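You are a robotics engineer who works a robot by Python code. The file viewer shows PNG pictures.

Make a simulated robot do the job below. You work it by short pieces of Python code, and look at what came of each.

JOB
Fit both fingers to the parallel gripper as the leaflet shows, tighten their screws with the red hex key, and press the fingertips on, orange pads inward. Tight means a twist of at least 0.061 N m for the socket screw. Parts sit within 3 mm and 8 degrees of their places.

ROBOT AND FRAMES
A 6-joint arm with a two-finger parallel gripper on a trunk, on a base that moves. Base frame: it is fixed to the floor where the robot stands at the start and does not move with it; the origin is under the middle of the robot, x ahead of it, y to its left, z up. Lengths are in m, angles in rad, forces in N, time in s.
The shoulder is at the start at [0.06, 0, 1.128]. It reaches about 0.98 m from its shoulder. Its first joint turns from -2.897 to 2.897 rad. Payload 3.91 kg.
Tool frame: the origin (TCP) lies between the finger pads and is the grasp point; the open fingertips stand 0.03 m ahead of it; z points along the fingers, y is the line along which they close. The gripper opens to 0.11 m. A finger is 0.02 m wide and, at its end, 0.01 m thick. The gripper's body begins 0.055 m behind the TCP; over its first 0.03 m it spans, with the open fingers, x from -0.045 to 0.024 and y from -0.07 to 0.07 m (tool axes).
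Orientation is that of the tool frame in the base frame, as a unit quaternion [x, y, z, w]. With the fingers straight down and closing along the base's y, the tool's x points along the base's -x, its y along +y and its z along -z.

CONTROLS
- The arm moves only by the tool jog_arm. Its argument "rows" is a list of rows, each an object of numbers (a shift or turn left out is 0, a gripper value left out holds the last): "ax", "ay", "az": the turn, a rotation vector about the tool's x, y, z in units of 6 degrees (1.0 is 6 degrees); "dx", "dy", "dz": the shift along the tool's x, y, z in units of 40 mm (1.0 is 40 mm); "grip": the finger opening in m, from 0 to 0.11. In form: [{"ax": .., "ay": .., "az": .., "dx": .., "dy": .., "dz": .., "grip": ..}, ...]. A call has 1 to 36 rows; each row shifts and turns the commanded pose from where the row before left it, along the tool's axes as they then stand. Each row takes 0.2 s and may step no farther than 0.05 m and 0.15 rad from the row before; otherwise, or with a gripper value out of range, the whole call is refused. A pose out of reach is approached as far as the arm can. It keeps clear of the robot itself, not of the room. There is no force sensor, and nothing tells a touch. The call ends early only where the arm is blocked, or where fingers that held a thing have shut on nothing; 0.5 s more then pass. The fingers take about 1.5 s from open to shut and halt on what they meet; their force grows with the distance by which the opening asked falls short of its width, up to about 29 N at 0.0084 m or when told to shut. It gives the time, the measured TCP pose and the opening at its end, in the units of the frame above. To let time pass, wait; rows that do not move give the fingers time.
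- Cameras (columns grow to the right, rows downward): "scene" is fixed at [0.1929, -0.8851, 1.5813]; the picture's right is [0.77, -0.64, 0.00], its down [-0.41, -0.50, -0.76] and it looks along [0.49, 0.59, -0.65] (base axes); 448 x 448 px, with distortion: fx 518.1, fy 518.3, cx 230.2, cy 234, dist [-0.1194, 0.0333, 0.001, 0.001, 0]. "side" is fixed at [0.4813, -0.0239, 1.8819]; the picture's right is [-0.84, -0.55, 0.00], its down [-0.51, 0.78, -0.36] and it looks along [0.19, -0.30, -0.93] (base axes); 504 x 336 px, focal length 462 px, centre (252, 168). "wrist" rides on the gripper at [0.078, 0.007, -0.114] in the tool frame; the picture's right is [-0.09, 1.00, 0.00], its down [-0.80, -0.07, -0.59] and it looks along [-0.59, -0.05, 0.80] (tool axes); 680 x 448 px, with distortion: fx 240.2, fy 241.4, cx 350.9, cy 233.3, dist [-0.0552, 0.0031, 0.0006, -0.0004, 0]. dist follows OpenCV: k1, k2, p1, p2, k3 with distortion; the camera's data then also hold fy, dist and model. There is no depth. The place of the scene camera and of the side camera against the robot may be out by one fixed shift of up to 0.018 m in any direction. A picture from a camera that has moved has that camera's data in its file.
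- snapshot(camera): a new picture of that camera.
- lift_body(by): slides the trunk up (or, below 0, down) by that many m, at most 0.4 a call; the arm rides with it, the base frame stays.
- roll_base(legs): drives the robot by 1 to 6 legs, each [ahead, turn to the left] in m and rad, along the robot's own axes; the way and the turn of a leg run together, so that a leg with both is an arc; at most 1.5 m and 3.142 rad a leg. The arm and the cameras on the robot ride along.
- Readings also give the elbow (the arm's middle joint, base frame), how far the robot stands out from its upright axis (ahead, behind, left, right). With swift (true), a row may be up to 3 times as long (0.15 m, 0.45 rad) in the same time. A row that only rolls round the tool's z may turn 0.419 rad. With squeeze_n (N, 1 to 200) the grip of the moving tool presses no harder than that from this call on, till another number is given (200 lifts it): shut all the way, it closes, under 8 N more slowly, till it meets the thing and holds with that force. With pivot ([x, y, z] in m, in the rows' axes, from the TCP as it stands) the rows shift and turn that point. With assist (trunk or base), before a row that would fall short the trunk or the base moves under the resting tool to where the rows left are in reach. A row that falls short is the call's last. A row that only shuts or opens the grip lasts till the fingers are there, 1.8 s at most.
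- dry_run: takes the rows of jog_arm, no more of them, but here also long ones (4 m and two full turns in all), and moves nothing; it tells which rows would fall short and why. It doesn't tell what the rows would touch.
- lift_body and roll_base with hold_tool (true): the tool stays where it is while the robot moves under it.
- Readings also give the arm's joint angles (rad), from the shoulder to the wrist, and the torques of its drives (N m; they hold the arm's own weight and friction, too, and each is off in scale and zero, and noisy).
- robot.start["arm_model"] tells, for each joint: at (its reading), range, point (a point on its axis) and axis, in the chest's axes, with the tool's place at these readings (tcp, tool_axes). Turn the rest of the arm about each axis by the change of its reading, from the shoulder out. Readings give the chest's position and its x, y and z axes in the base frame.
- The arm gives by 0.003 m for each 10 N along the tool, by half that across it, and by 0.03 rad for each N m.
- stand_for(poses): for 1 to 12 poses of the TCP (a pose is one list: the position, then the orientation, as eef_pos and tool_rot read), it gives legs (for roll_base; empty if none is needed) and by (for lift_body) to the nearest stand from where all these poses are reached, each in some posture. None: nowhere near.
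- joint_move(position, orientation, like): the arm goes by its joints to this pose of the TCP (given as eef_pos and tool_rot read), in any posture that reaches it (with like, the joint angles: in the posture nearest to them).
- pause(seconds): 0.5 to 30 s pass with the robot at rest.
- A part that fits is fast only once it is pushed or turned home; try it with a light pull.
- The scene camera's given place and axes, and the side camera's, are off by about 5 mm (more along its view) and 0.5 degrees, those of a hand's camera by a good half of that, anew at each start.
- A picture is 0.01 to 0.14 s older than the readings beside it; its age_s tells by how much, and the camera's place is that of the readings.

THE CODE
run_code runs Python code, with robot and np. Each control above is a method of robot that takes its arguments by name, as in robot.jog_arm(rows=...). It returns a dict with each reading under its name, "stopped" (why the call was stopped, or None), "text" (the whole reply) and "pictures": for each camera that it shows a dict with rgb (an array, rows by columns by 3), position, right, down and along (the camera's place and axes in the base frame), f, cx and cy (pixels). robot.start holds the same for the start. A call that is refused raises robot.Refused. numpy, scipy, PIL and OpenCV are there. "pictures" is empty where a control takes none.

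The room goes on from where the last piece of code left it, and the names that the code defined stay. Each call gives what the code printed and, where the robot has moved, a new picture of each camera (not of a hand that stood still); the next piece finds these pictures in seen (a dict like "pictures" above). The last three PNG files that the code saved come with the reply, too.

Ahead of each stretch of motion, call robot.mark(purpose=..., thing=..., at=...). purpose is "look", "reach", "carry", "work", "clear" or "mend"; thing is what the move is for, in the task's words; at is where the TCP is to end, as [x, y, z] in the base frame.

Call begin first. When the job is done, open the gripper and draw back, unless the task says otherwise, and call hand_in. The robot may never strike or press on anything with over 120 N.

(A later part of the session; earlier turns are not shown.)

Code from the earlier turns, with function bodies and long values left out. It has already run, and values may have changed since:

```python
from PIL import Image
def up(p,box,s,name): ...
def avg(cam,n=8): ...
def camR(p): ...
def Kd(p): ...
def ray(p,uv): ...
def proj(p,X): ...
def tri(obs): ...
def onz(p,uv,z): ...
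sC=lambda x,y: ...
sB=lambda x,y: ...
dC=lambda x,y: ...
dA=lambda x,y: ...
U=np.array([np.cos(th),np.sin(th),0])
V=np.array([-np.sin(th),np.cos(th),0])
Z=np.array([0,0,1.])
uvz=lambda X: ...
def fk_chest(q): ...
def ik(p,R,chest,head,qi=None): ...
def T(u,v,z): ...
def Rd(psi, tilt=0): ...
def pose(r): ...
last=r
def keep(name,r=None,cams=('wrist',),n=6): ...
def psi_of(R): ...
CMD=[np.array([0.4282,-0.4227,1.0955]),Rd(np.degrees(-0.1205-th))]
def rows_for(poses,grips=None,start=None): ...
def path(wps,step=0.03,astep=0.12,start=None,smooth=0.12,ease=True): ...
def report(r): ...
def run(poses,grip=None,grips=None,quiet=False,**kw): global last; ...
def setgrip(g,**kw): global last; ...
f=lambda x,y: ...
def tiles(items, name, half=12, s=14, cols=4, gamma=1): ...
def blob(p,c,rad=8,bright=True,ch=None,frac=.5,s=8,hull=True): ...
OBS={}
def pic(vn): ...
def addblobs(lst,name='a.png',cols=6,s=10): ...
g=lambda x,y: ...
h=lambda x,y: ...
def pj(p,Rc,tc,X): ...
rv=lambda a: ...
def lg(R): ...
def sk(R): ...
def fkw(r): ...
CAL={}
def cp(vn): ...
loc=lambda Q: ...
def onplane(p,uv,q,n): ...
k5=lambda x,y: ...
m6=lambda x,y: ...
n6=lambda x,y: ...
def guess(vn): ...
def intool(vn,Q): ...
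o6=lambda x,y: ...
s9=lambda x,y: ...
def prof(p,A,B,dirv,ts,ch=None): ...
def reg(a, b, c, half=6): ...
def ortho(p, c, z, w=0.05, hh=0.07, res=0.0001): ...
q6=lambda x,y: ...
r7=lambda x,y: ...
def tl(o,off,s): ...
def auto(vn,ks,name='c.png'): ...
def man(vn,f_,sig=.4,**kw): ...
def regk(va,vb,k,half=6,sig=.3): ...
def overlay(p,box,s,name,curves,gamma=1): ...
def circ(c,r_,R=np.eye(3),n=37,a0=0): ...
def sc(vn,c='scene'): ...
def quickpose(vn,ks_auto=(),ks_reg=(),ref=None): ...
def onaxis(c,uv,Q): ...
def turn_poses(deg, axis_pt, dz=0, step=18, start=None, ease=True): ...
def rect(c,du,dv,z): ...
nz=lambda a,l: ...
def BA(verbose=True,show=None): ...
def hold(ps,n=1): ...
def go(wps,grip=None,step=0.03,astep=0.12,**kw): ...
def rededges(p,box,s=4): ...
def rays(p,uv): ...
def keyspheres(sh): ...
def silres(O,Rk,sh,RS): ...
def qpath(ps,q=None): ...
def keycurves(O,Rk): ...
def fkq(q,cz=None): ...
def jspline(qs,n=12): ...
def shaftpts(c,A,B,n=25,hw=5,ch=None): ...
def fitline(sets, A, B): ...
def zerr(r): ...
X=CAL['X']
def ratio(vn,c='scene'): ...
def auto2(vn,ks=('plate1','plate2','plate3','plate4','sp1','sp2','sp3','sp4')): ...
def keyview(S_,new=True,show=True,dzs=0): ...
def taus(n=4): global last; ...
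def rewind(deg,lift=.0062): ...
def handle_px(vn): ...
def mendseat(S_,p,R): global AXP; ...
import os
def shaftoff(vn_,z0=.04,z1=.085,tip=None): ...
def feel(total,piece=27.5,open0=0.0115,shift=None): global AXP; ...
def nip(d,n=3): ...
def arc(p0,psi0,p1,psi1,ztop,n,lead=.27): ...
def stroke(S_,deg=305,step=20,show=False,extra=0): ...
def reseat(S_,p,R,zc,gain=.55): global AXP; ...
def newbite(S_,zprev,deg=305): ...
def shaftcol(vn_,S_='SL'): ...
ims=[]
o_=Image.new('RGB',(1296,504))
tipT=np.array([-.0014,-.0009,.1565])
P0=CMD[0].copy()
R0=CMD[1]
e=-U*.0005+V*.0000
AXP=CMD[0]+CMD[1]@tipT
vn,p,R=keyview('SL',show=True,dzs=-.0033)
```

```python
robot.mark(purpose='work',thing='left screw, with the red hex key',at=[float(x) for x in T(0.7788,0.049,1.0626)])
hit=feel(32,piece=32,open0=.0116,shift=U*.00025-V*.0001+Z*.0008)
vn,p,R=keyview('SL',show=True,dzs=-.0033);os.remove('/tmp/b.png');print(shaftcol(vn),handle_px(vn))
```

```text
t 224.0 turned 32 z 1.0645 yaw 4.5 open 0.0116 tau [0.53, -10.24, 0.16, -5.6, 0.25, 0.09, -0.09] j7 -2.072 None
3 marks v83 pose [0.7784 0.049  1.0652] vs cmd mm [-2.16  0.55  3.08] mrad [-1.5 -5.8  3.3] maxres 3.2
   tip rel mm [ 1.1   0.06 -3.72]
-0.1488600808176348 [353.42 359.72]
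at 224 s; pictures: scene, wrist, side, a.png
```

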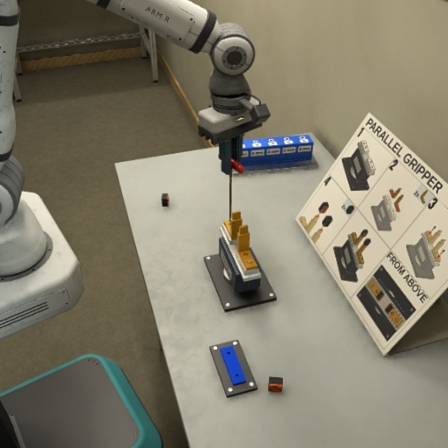

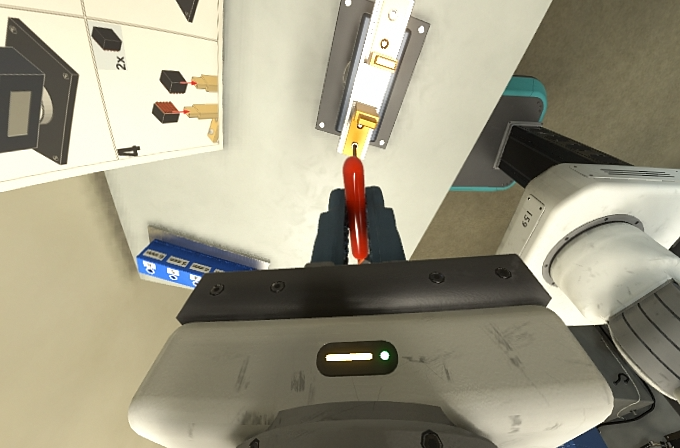

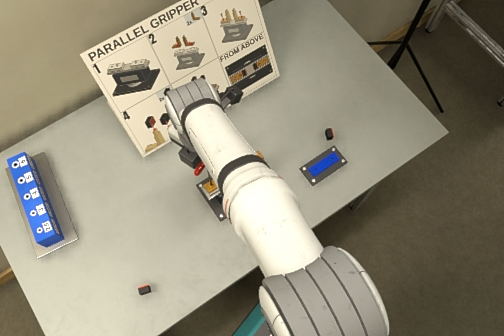

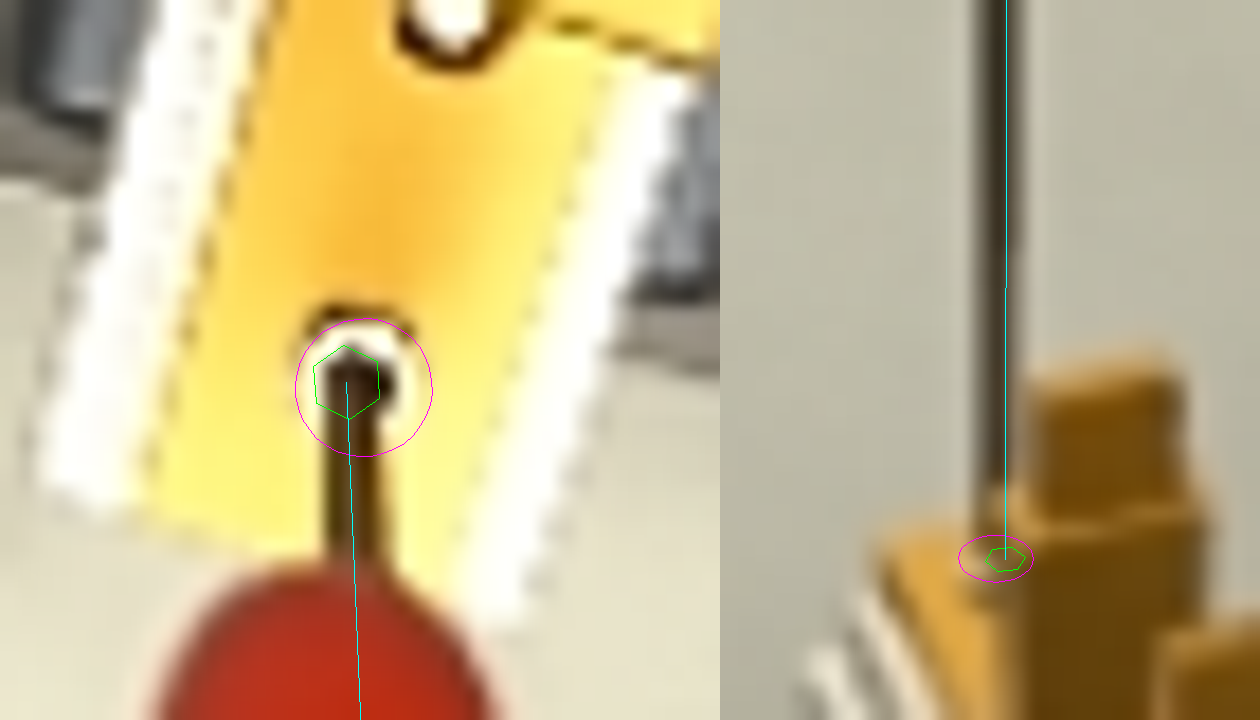

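```python
hit=feel(52,piece=26,open0=.0116,shift=-U*.0004)
vn,p,R=keyview('SL',show=True,dzs=-.0033);os.remove('/tmp/b.png');print(shaftcol(vn),handle_px(vn))
```

```text
t 225.2 turned 26 z 1.0663 yaw 5.3 open 0.0116 tau [-0.08, -9.98, -0.08, -5.94, 0.13, 0.06, -0.01] j7 -1.621 None
t 226.1 turned 52 z 1.0663 yaw 5.4 open 0.0116 tau [0.04, -10.89, 0.17, -5.36, 0.03, -0.24, -0.11] j7 -1.169 None
3 marks v84 pose [0.7769 0.0493 1.0655] vs cmd mm [-2.11 -0.07  3.49] mrad [ 2.1 -1.4  5.2] maxres 1.1
   tip rel mm [ 0.06  0.01 -3.42]
0.7692238496371915 [353.25 360.21]
at 226 s; pictures: scene, wrist, side, a.png
```

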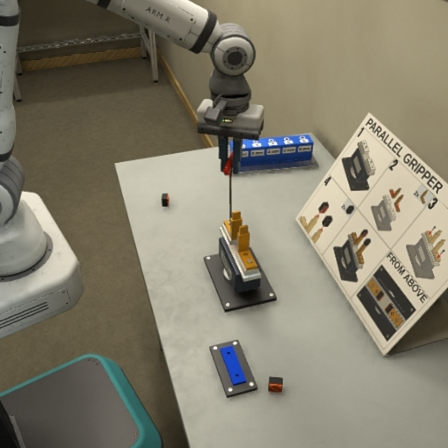

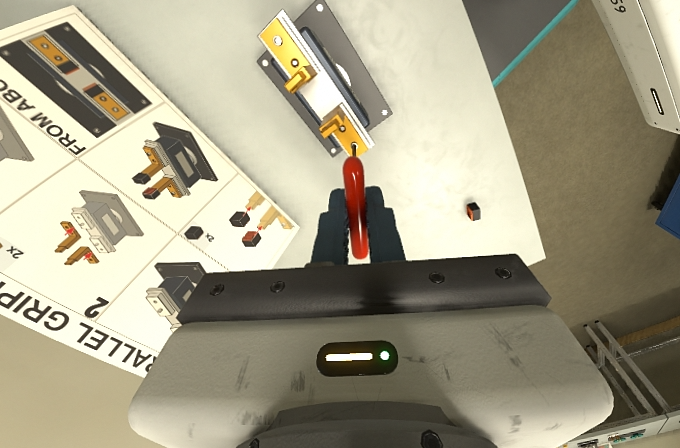

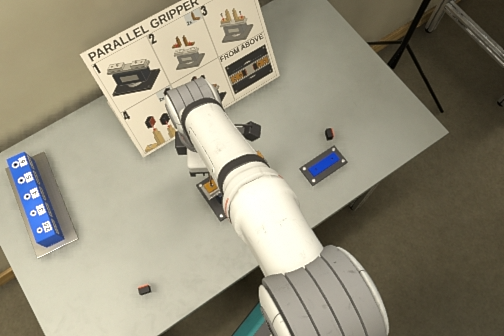

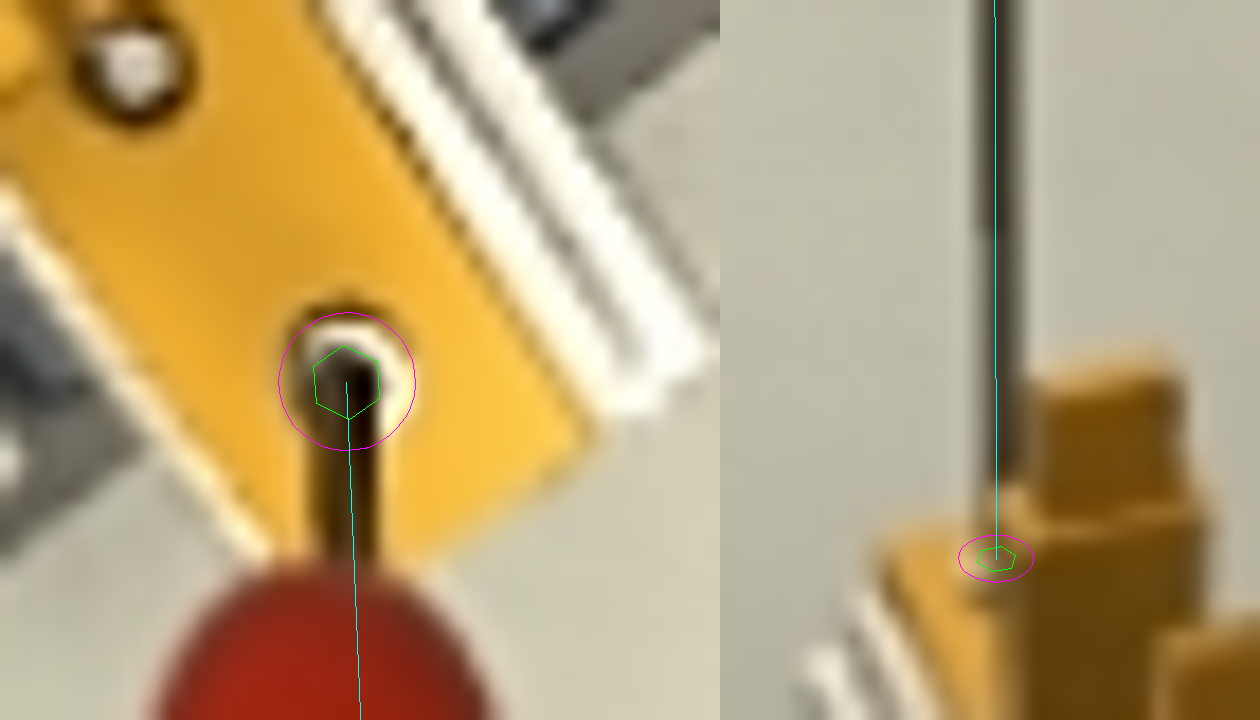

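```python
for i in range(4):
    hit=feel(26,piece=26,open0=.0116);tq=last['joint torques'];print('   fk z %.4f'%fkw(last)[0][2])
    if hit or tq[1]+tq[3]<-19: break
vn,p,R=keyview('SL',show=True,dzs=-.0033);os.remove('/tmp/b.png');print(shaftcol(vn),handle_px(vn))
```

```text
t 226.9 turned 26 z 1.0647 yaw 1.2 open 0.0116 tau [-0.19, -9.72, 0.25, -5.98, 0.06, 0.08, 0.0] j7 -0.71 None
   fk z 1.0651
t 227.8 turned 26 z 1.0649 yaw -0.2 open 0.0116 tau [-0.46, -10.44, -0.03, -6.1, -0.11, -0.21, -0.12] j7 -0.248 None
   fk z 1.0651
t 228.6 turned 26 z 1.0649 yaw 0.0 open 0.0116 tau [0.35, -9.96, -0.21, -6.07, 0.01, -0.21, -0.1] j7 0.206 None
   fk z 1.0651
t 229.4 turned 26 z 1.0637 yaw 3.8 open 0.0116 tau [0.58, -10.79, -0.14, -6.01, 0.2, -0.3, -0.06] j7 0.66 None
   fk z 1.0651
8 marks v85 pose [0.778  0.0525 1.065 ] vs cmd mm [-2.17  0.78  3.18] mrad [-4.6 -3.2  4.8] maxres 2.7
   tip rel mm [ 0.3  -0.19 -3.95]
0.67117334992214 [349.86 359.36]
at 229 s; pictures: scene, wrist, side, a.png
```

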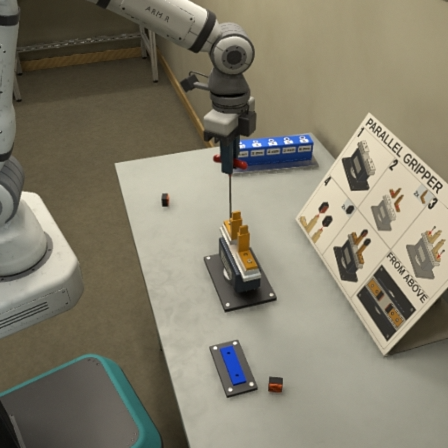

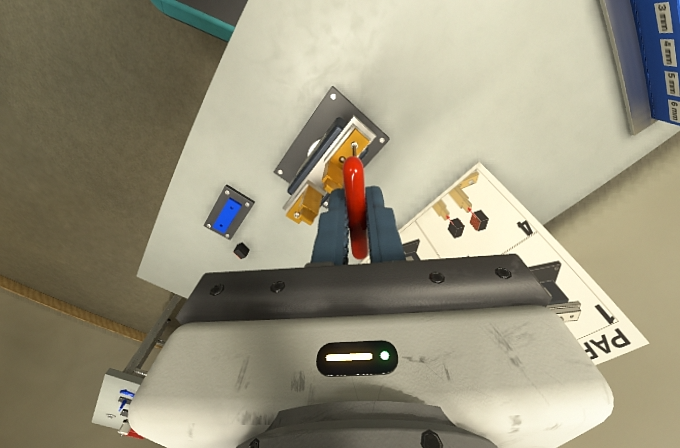

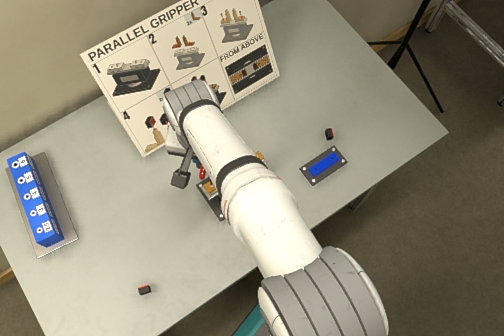

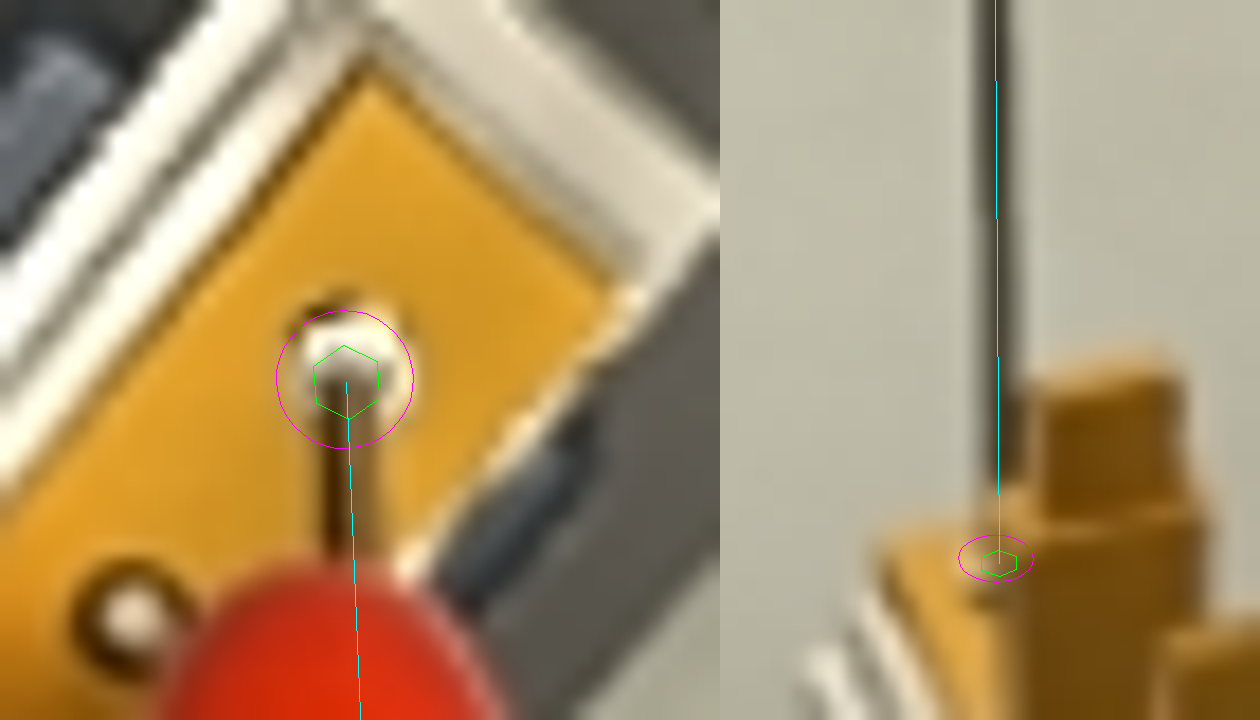

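```python
for i in range(4):
    hit=feel(20,piece=20,open0=.0116);tq=last['joint torques'];zf=fkw(last)[0][2];print('   fk z %.4f'%zf)
    if hit or tq[1]+tq[3]<-19 or zf<1.0636: break
vn,p,R=keyview('SL',show=True,dzs=-.0037);os.remove('/tmp/b.png');print(shaftcol(vn),handle_px(vn))
```

```text
t 230.2 turned 20 z 1.0634 yaw 5.4 open 0.0116 tau [-0.24, -10.44, -0.02, -5.65, -0.03, -0.29, -0.1] j7 1.007 None
   fk z 1.0655
t 230.9 turned 20 z 1.0634 yaw -0.6 open 0.0116 tau [0.84, -11.21, -0.09, -6.38, -0.19, -0.13, -0.06] j7 1.356 None
   fk z 1.0648
t 231.7 turned 20 z 1.0655 yaw 7.1 open 0.0116 tau [0.46, -10.84, -0.05, -5.11, -0.1, -0.2, -0.13] j7 1.695 None
   fk z 1.0646
t 232.4 turned 20 z 1.0644 yaw -0.1 open 0.0116 tau [-0.17, -11.37, -0.19, -6.38, -0.01, -0.26, 0.0] j7 2.058 None
   fk z 1.0650
4 marks v86 pose [0.7796 0.0515 1.0646] vs cmd mm [-2.46  0.77  3.03] mrad [-2.5 -2.9  1.5] maxres 4.0
   tip rel mm [-0.06  0.12 -4.29]
0.7448108209082096 [360.55 359.34]
at 232 s; pictures: scene, wrist, side, a.png
```

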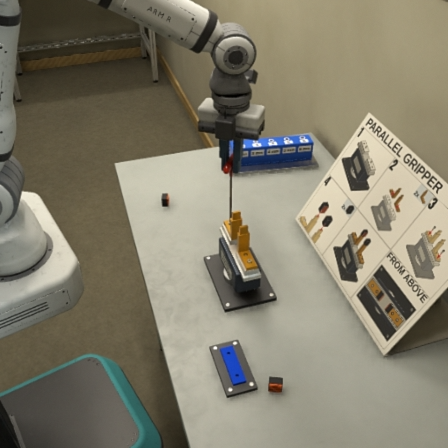

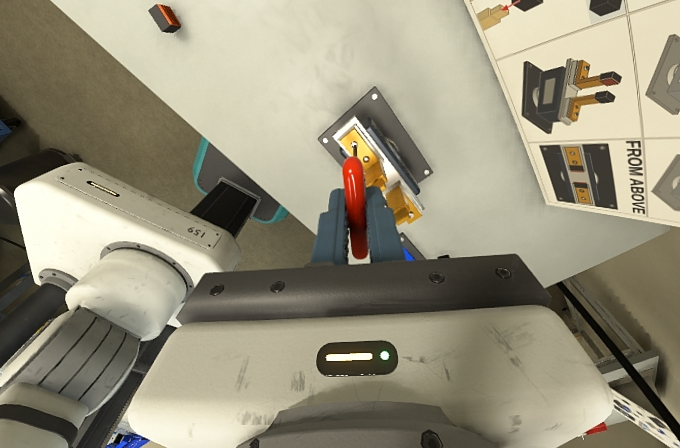

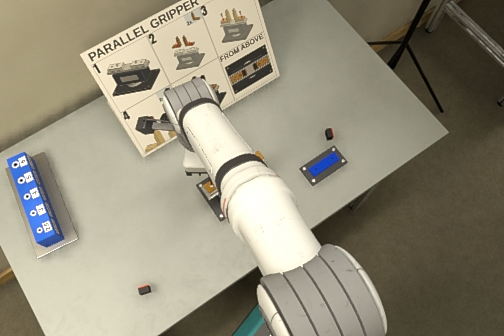

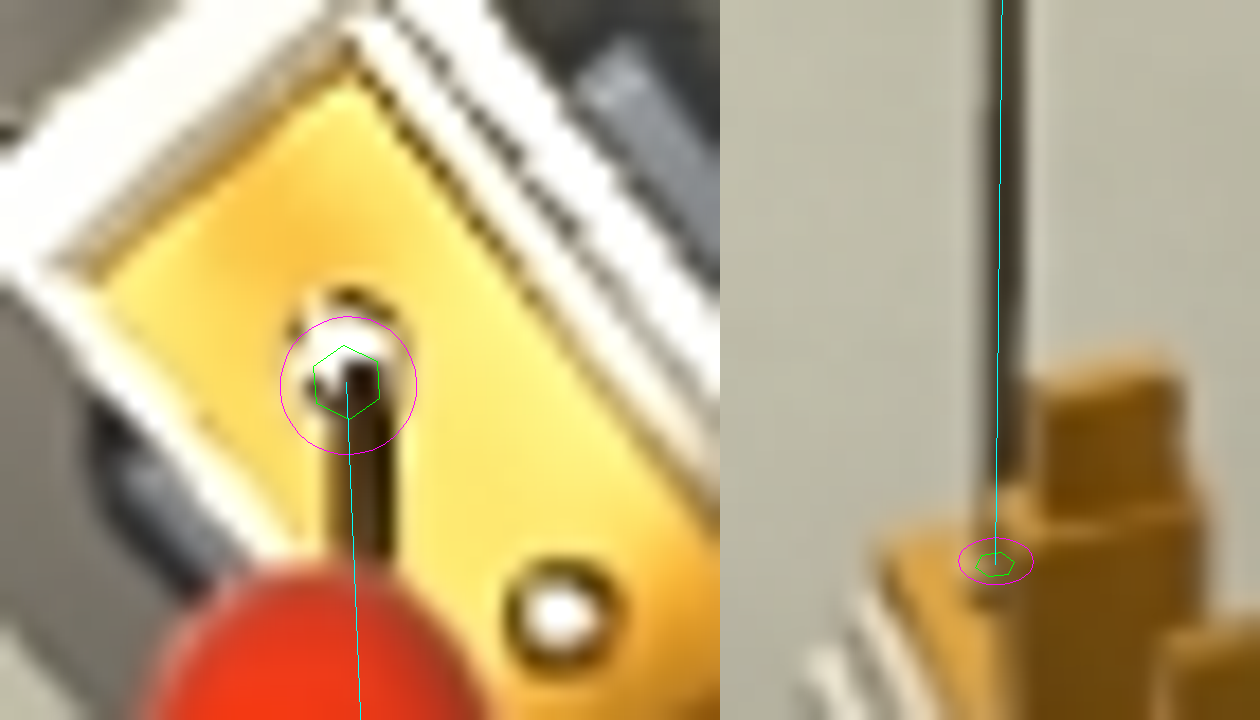

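```python
robot.mark(purpose='mend',thing='left screw, with the red hex key',at=[float(x) for x in T(0.7775,0.051,1.068)])
ps=turn_poses(-.01,AXP,dz=.004,step=30,ease=False);ps+=turn_poses(-2,AXP,dz=.003,step=30,start=ps[-1],ease=False)
ps+=turn_poses(-108,AXP,step=22,start=ps[-1])
run(hold(ps,2),squeeze_n=200)
vn,p,R=keyview('SL',show=True,dzs=-.0039);os.remove('/tmp/b.png');print(shaftcol(vn),handle_px(vn),shaftoff(vn,.04,.075),shaftoff(vn,.08,.125))
```

```text
t 234.7 stopped None uvz [0.7759 0.0528 1.0693] psi -16.1 err mm [-3.5  1.4  0.7] rot mrad [ 2.   0.1 -1.6] open 0.011
  q [0.41, 0.176, 0.0, 1.944, 0.002, 1.021, 0.134] tau [0.9, -13.84, 0.33, -8.04, 0.11, -0.16, -0.04] chest [0.2973, -0.0142, 1.0478]
7 marks v87 pose [0.7764 0.0521 1.0697] vs cmd mm [-3.    0.72  1.09] mrad [ 0.6  0.1 -0.6] maxres 1.3
   tip rel mm [-1.08  0.55  0.77]
-0.40828348682291926 [353.47 360.19] [(np.float64(0.35), np.float64(0.32), np.float64(2.25))] [(np.float64(0.57), np.float64(0.52), np.float64(2.27))]
at 235 s; pictures: scene, wrist, side, a.png
```

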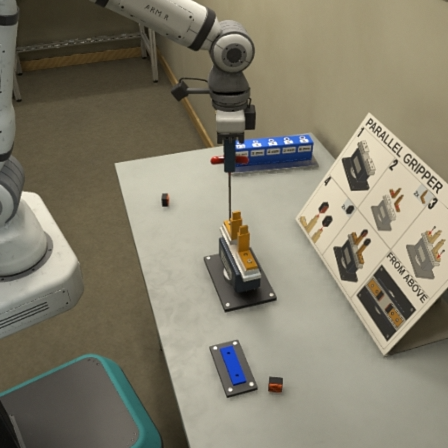

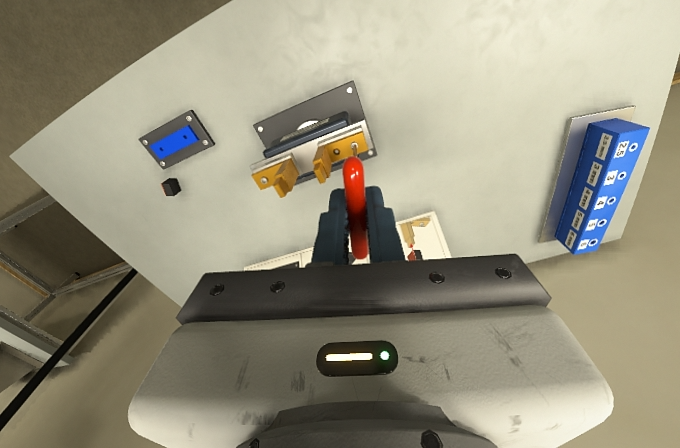

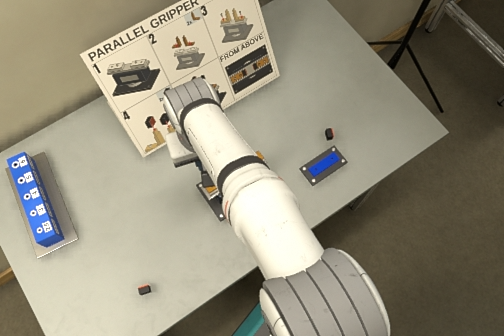

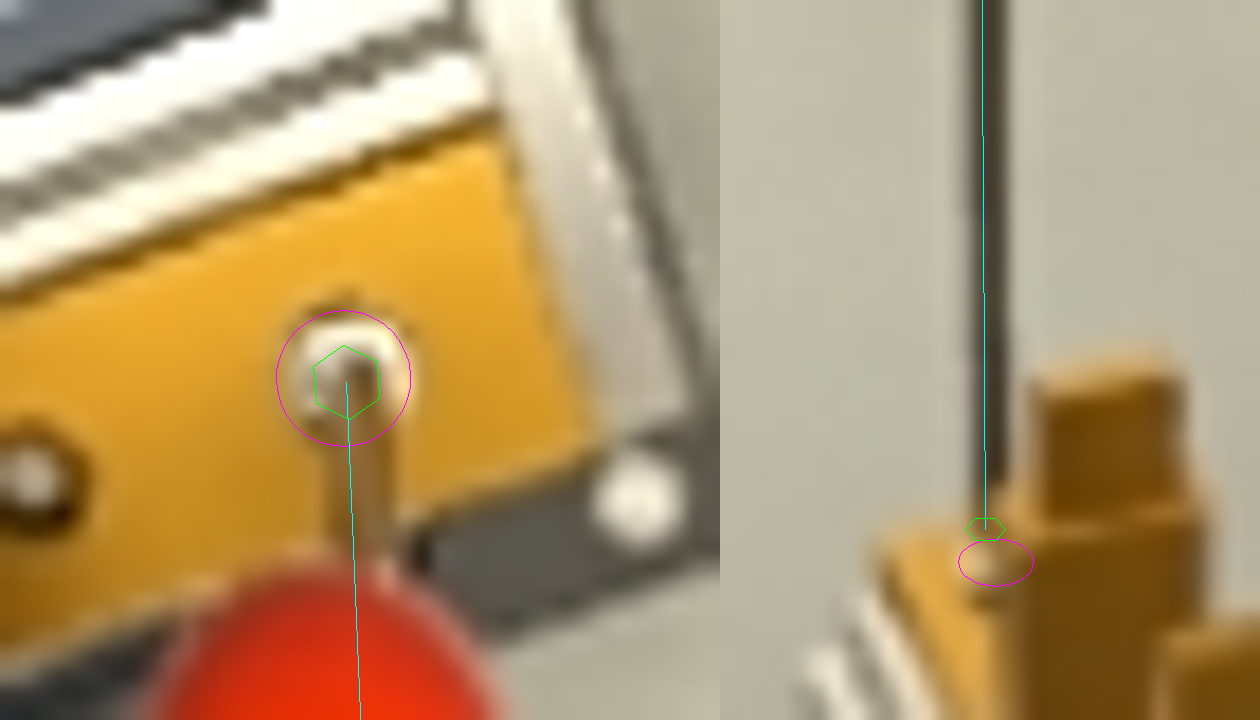

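```python
tipT=np.array([-.0022,-.00025,.1565])
robot.mark(purpose='mend',thing='left screw, with the red hex key',at=[float(x) for x in T(0.777,0.0512,1.063)])
P0=CMD[0].copy();R0=CMD[1];e=U*.00025-V*.00085;H=P0[2]-1.0620
r=run(hold([(P0+e-Z*H*f_,R0) for f_ in(.15,.35,.55,.8,1)]));AXP=CMD[0]+CMD[1]@tipT
vn,p,R=keyview('SL',show=True,dzs=-.0039);os.remove('/tmp/b.png');print(shaftcol(vn),handle_px(vn),shaftoff(vn,.04,.075),shaftoff(vn,.08,.125))
```

```text
t 236.0 stopped None uvz [0.7775 0.05   1.0643] psi -16.1 err mm [-2.2 -0.5  2.3] rot mrad [-2.  -0.1 -1.6] open 0.011
  q [0.414, 0.183, 0.0, 1.948, 0.0, 1.009, 0.134] tau [0.56, -11.01, -0.25, -6.62, 0.11, -0.02, -0.1] chest [0.2972, -0.014, 1.0479]
7 marks v88 pose [0.7776 0.0505 1.0648] vs cmd mm [-2.03  0.06  2.76] mrad [-0.2 -0.8 -2.2] maxres 1.0
   tip rel mm [ 1.25 -0.68 -4.16]
1.215625700675487 [353.48 360.19] [(np.float64(-0.6), np.float64(-0.65), np.float64(2.15))] [(np.float64(-0.43), np.float64(-0.34), np.float64(2.28))]
at 236 s; pictures: scene, wrist, side, a.png
```

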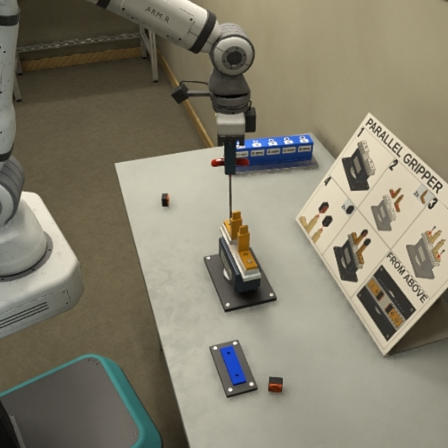

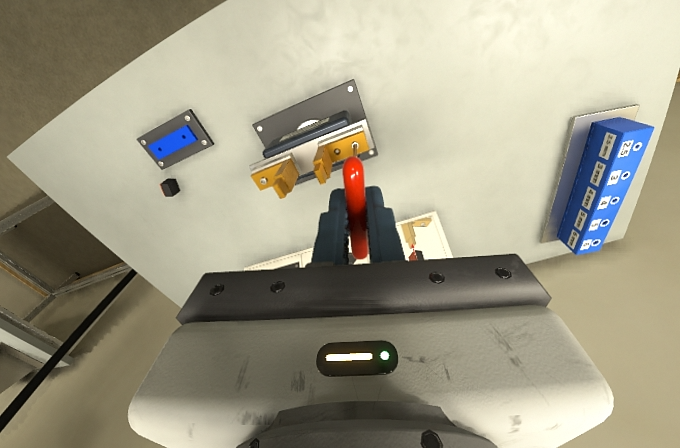

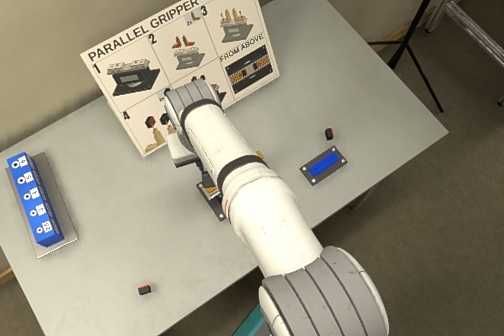

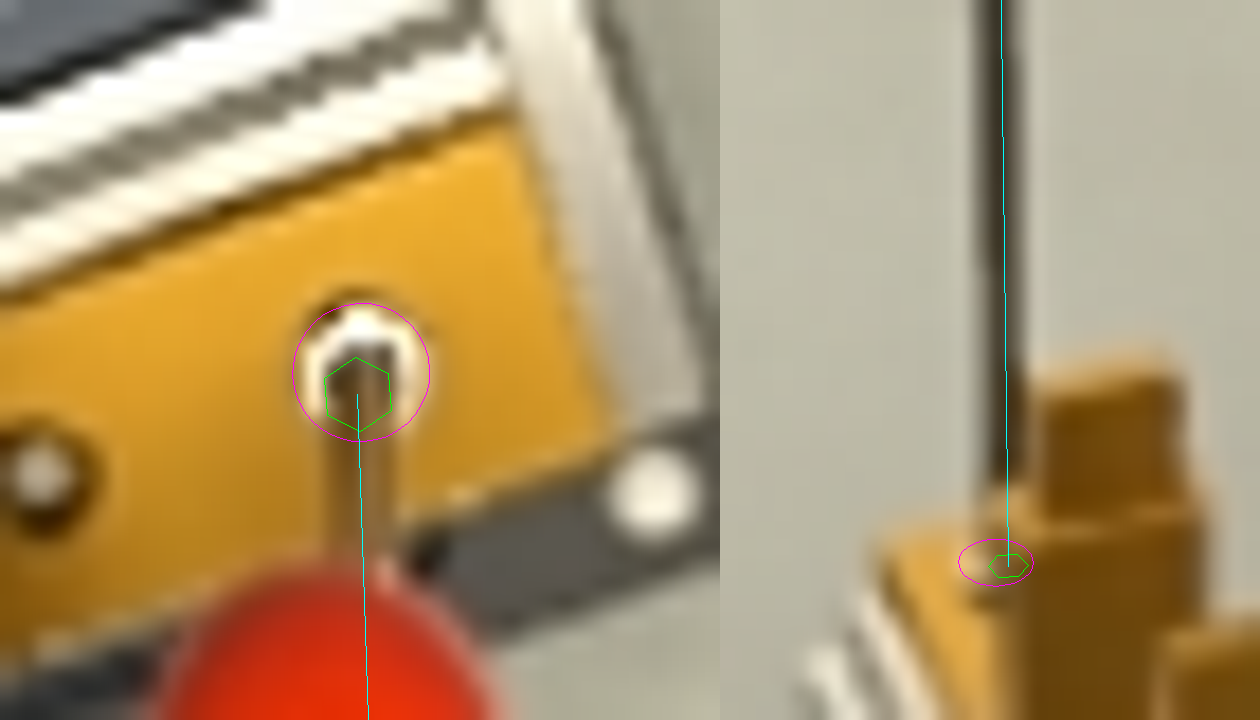

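```python
tipT=np.array([-.00155,-.00025,.1565]);AXP=CMD[0]+CMD[1]@tipT
SRd=np.array(cp('scene')['right']);SRd[2]=0
robot.mark(purpose='work',thing='left screw, with the red hex key',at=[float(x) for x in T(0.7775,0.0515,1.0625)])
for i in range(3):
    hit=feel(22,piece=22,open0=.011,shift=-SRd*.0005-Z*.0003 if i==0 else None);tq=last['joint torques'];zf=fkw(last)[0][2];print('   fk z %.4f'%zf)
    if hit or tq[1]+tq[3]<-19.5 or zf<1.0636: break
vn,p,R=keyview('SL',show=True,dzs=-.0039);os.remove('/tmp/b.png');print(shaftcol(vn),handle_px(vn),shaftoff(vn,.04,.075),shaftoff(vn,.08,.125))
```

```text
t 237.0 turned 22 z 1.0643 yaw 3.3 open 0.011 tau [0.45, -11.59, 0.08, -6.42, -0.01, -0.31, -0.14] j7 0.513 None
   fk z 1.0644
t 237.9 turned 22 z 1.0646 yaw 3.8 open 0.011 tau [0.64, -9.52, 0.3, -6.27, -0.25, -0.06, 0.01] j7 0.902 None
   fk z 1.0642
t 238.7 turned 22 z 1.0646 yaw 2.3 open 0.011 tau [0.32, -10.72, 0.0, -5.12, 0.12, 0.0, 0.0] j7 1.281 None
   fk z 1.0655
4 marks v89 pose [0.7792 0.0507 1.0655] vs cmd mm [-1.41 -0.84  3.95] mrad [ 1.6 -2.8  4. ] maxres 5.1
   tip rel mm [ 1.09 -0.97 -3.42]
1.4835388179783147 [353.3  359.32] [(np.float64(-0.36), np.float64(-0.32), np.float64(2.27))] [(np.float64(-0.19), np.float64(-0.07), np.float64(2.24))]
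at 239 s; pictures: scene, wrist, side, a.png
```

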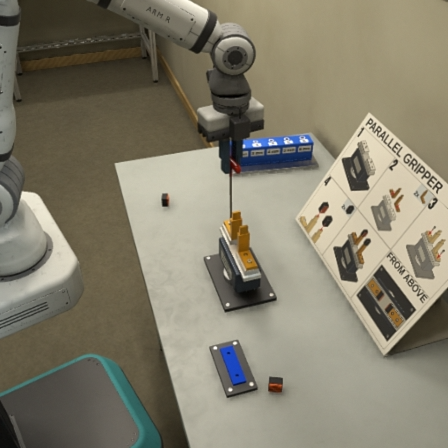

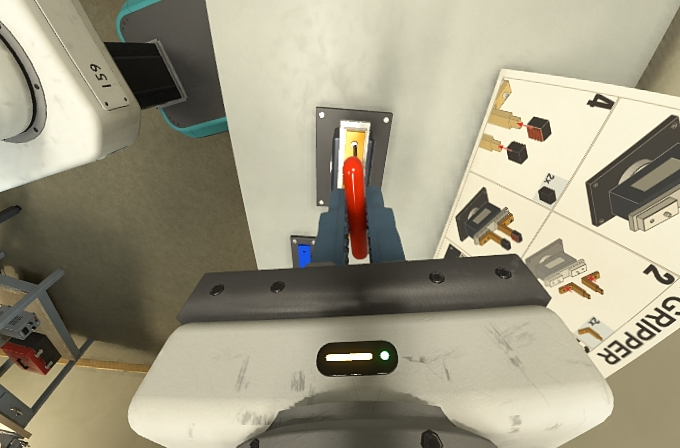

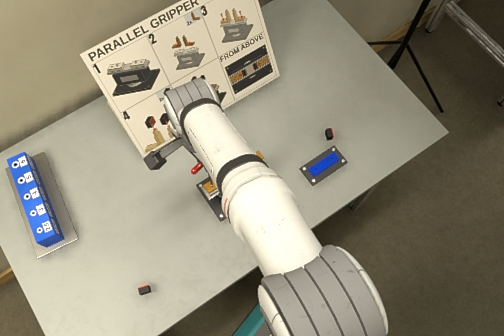

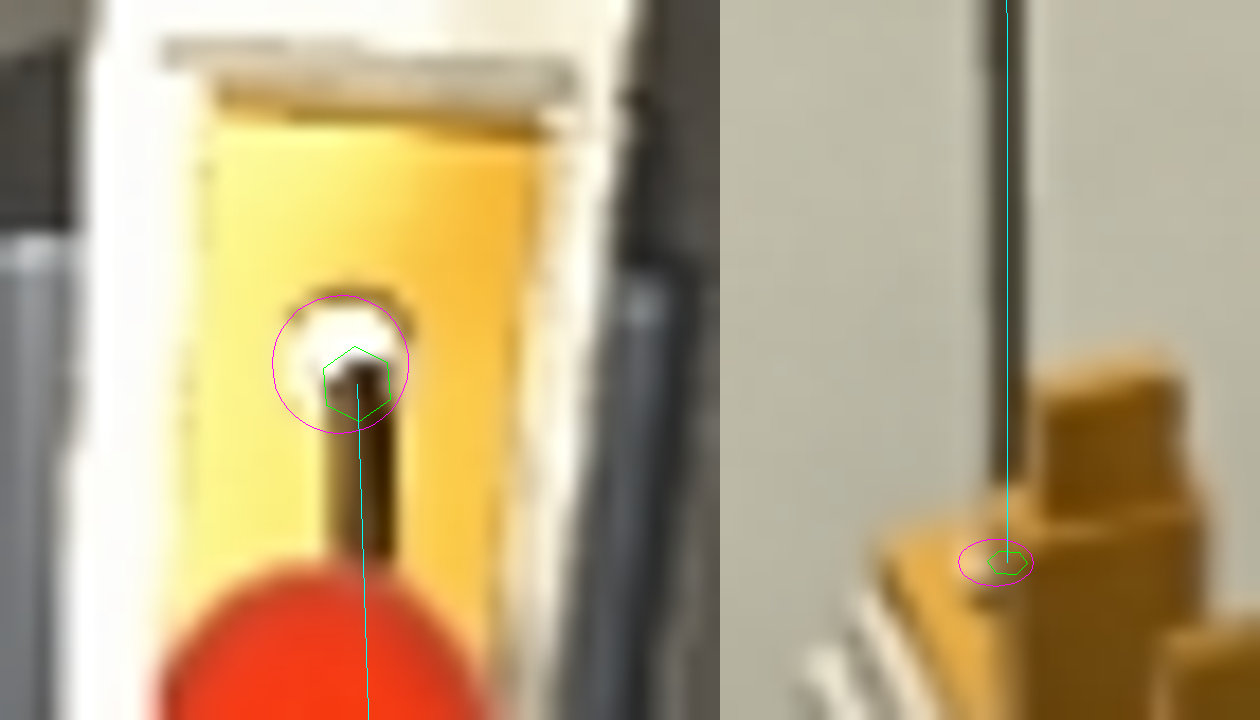

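```python
d=robot.dry_run(rows=[{'dx':.004,'az':.004}]*30);print(d['text'])
for vn_ in('v86','v87','v88','v89'):
    ks=[k for v_,k in OBS if v_==vn_];print(vn_,{k:np.round(proj(cp(vn_),X[k])[0]-OBS[vn_,k],2).tolist() for k in ks})
ims=[]
for vn_ in('v80','v81','v82','v83','v84','v85','v86','v87','v88','v89'):
    ims.append(Image.fromarray(np.uint8(np.clip(pic(vn_)['rgb'],0,255))).crop((348,138,361,158)).resize((260,400),Image.NEAREST))
o_=Image.new('RGB',(1300,800));[o_.paste(im,(260*(i%5),400*(i//5))) for i,im in enumerate(ims)];o_.save('a.png')
```

```text
every row is in reach
v86 {'plate1': [-0.14, 0.52], 'plate3': [0.49, -0.37], 'plate4': [-0.44, 0.08], 'sp2': [0.8, -0.11]}
v87 {'plate1': [-0.04, -0.08], 'plate2': [0.03, -0.15], 'plate4': [-0.14, 0.08], 'sp1': [0.14, 0.17], 'sp2': [0.02, 0.01], 'sp3': [-0.1, -0.05], 'sp4': [-0.06, 0.17]}
v88 {'plate1': [-0.07, -0.09], 'plate2': [0.17, -0.17], 'plate4': [-0.0, 0.12], 'sp1': [0.09, -0.06], 'sp2': [0.01, -0.09], 'sp3': [0.03, 0.2], 'sp4': [-0.09, 0.08]}
v89 {'plate1': [-0.19, 0.04], 'plate2': [0.48, 0.17], 'plate4': [-0.43, -0.41], 'sp1': [1.02, 0.47]}
at 239 s; pictures: scene, wrist, side, a.png
```

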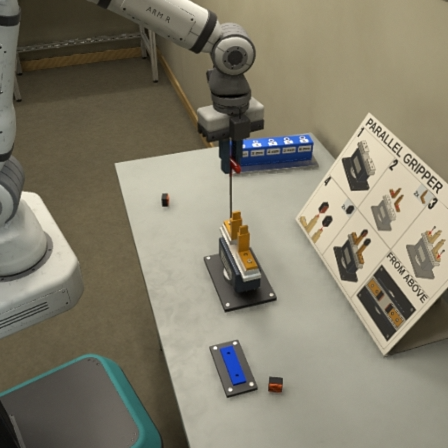

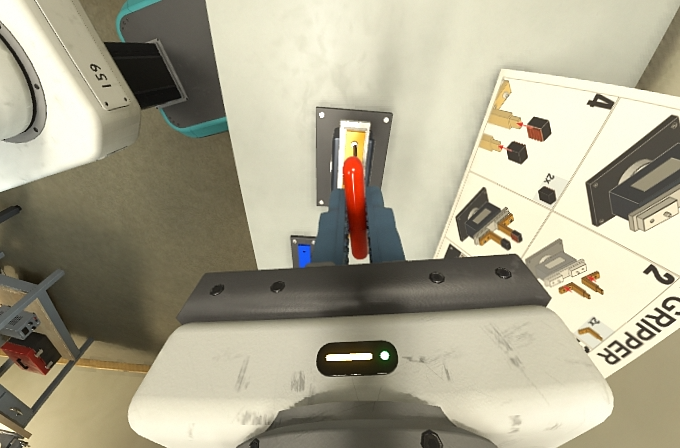

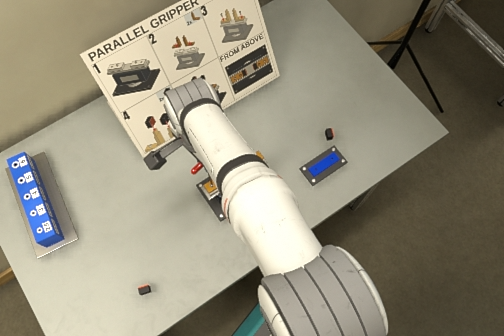

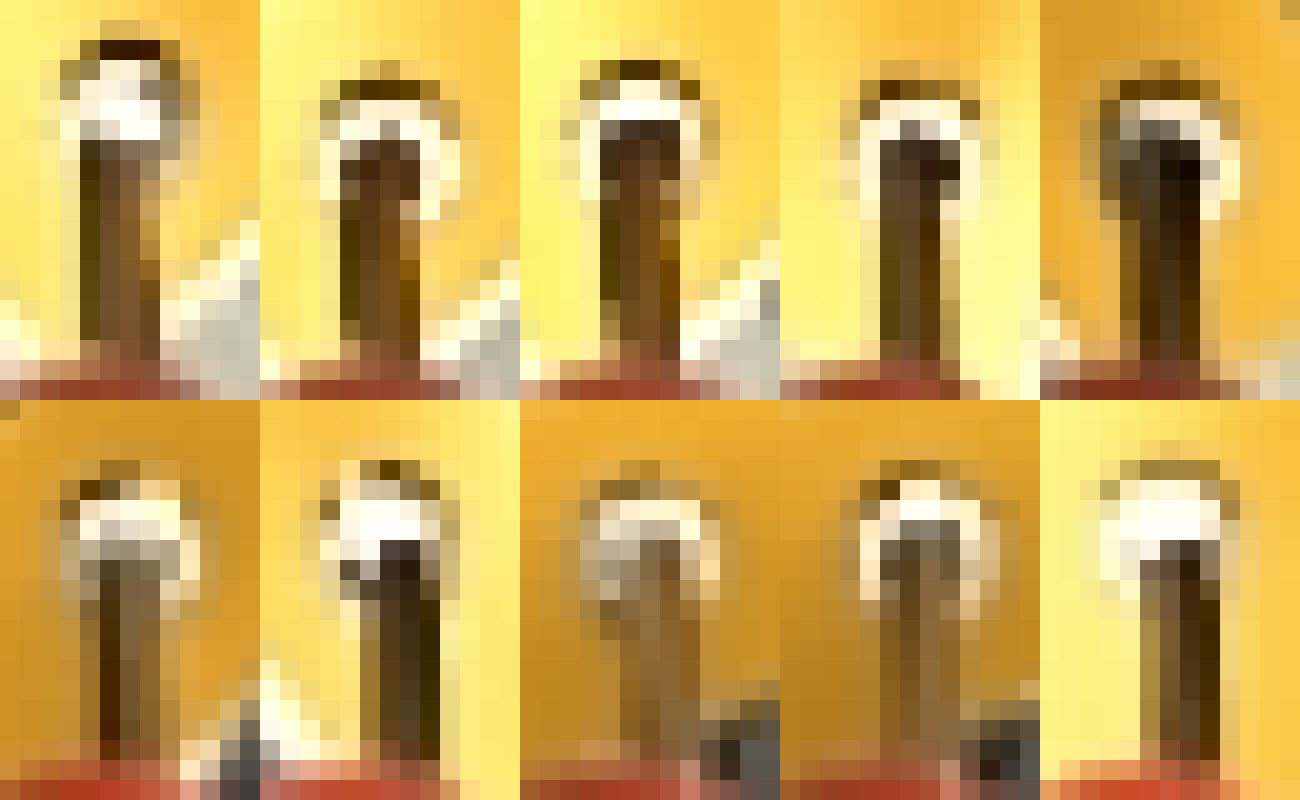

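```python
AIM=X['SL']+U*.0023-V*.00015
def peck(psi,zup=1.0675,zdn=1.0610):
    global AXP
    P0=CMD[0].copy();R0=CMD[1];psi0=psi_of(R0);t0=P0+R0@tipT
    def at(ps_,t,z): R_=Rd(ps_);q=t-R_@tipT;q[2]=z;return(q,R_)
    ps=[at(psi0,t0,(P0[2]+zup)/2+.001),at(psi0,t0,zup)];n=int(np.ceil(abs(psi-psi0)/8.2))
    ps+=[at(psi0+(psi-psi0)*(i+1)/n,t0+(AIM-t0)*(i+1)/n,zup+.0005) for i in range(n)]
    ps+=[at(psi,AIM,zup+(zdn-zup)*f_) for f_ in(.15,.35,.55,.8,1)]
    run(hold(ps));AXP=CMD[0]+CMD[1]@tipT
    vn,p,R=keyview('SL',show=True,dzs=-.0039);os.remove('/tmp/b.png');print(shaftcol(vn),handle_px(vn));return p[2]
robot.mark(purpose='mend',thing='left screw, with the red hex key',at=[float(x) for x in T(0.7775,0.0515,1.0625)])
peck(-42)
```

```text
t 241.4 stopped None uvz [0.7758 0.0517 1.0659] psi -42.1 err mm [-4.1  0.2  4.9] rot mrad [ 2.3  1.6 -1.1] open 0.011
  q [0.412, 0.187, 0.0, 1.944, 0.002, 1.014, 0.588] tau [-0.01, -9.9, -0.2, -5.85, -0.01, -0.11, -0.07] chest [0.2971, -0.014, 1.048]
8 marks v90 pose [0.7772 0.0509 1.0653] vs cmd mm [-2.62 -0.56  4.29] mrad [ 1.4  2.8 -1.8] maxres 1.6
   tip rel mm [-0.76 -0.49 -3.64]
-0.2348159067644059 [349.8  359.51]
at 241 s; pictures: scene, wrist, side, a.png
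```

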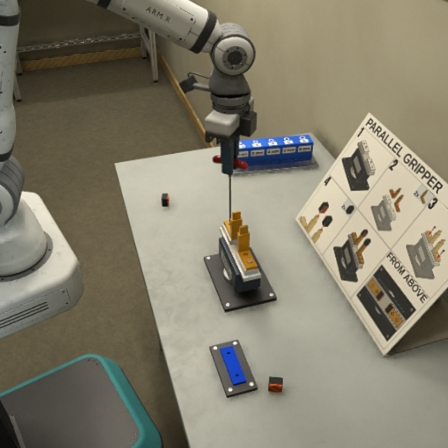

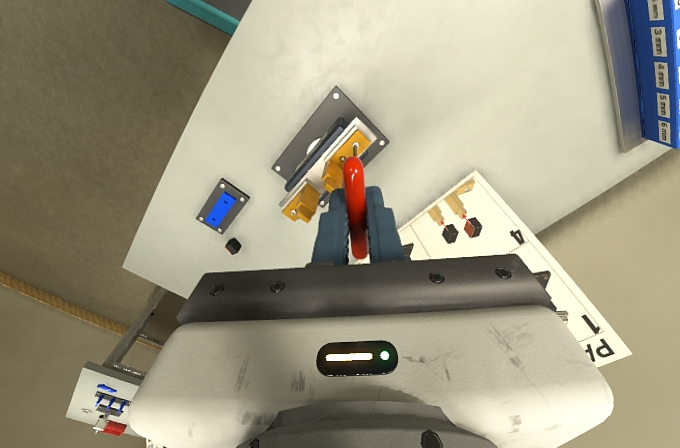

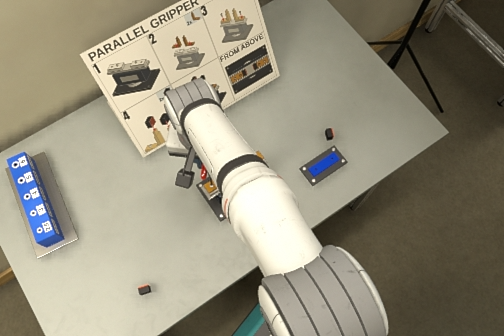

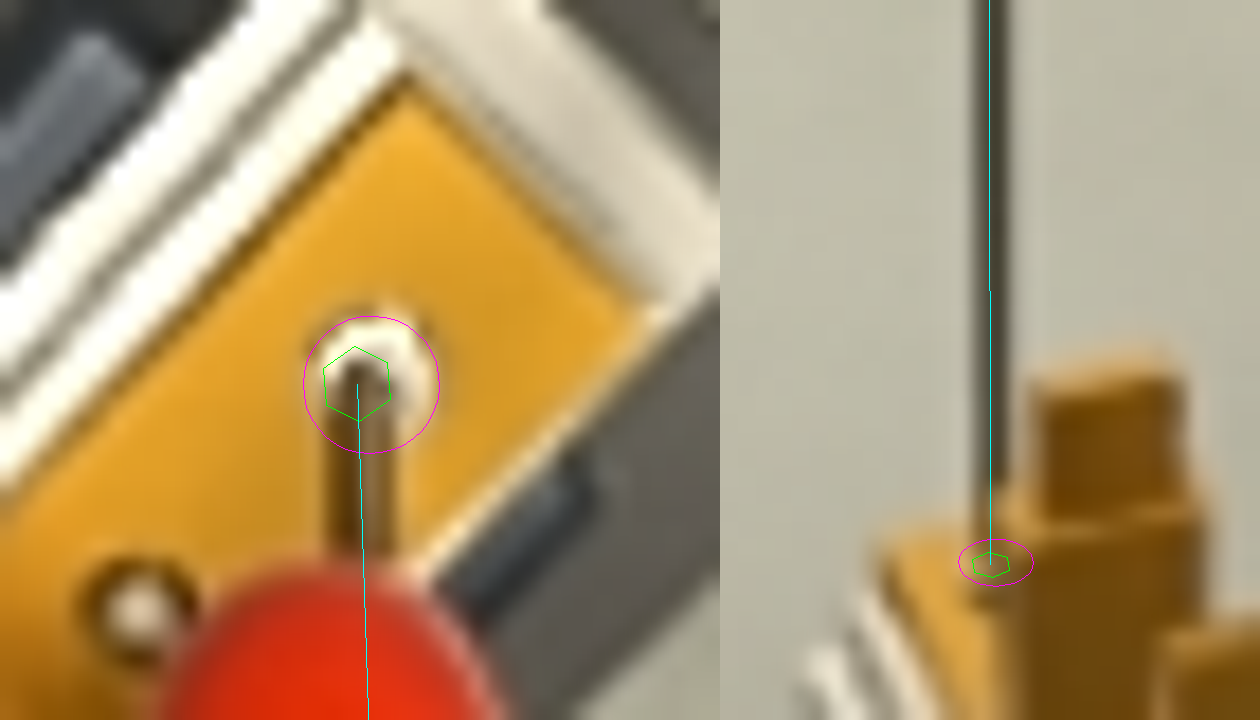

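```python
def slide(e,dz=0,deg=0,n=4):
    global AXP
    ps=turn_poses(deg or 1e-6,AXP,dz=dz,step=abs(deg or 1e-6)/n*1.001,ease=False);ps=[(p_+e*(i+1)/len(ps),R_) for i,(p_,R_) in enumerate(ps)]
    run(hold(ps));AXP=CMD[0]+CMD[1]@tipT
    vn,p,R=keyview('SL',show=True,dzs=-.0039);os.remove('/tmp/b.png');print(shaftcol(vn),handle_px(vn));return p[2]
slide((U*.85+V*.53)*.002,dz=.0008)
```

```text
t 242.5 stopped None uvz [0.7776 0.0511 1.0651] psi -42.2 err mm [-3.9 -1.4  3.3] rot mrad [-2.9  6.6 -3.9] open 0.011
  q [0.408, 0.188, 0.0, 1.941, -0.003, 1.018, 0.595] tau [-0.16, -11.59, -0.17, -6.5, 0.23, -0.28, -0.06] chest [0.2971, -0.0141, 1.0478]
8 marks v91 pose [0.7784 0.0518 1.0651] vs cmd mm [-3.17 -0.72  3.34] mrad [-2.   6.7 -2.5] maxres 1.2
   tip rel mm [-0.22 -0.13 -3.78]
-0.37950124062878976 [349.93 359.47]
at 243 s; pictures: scene, wrist, side, a.png
```

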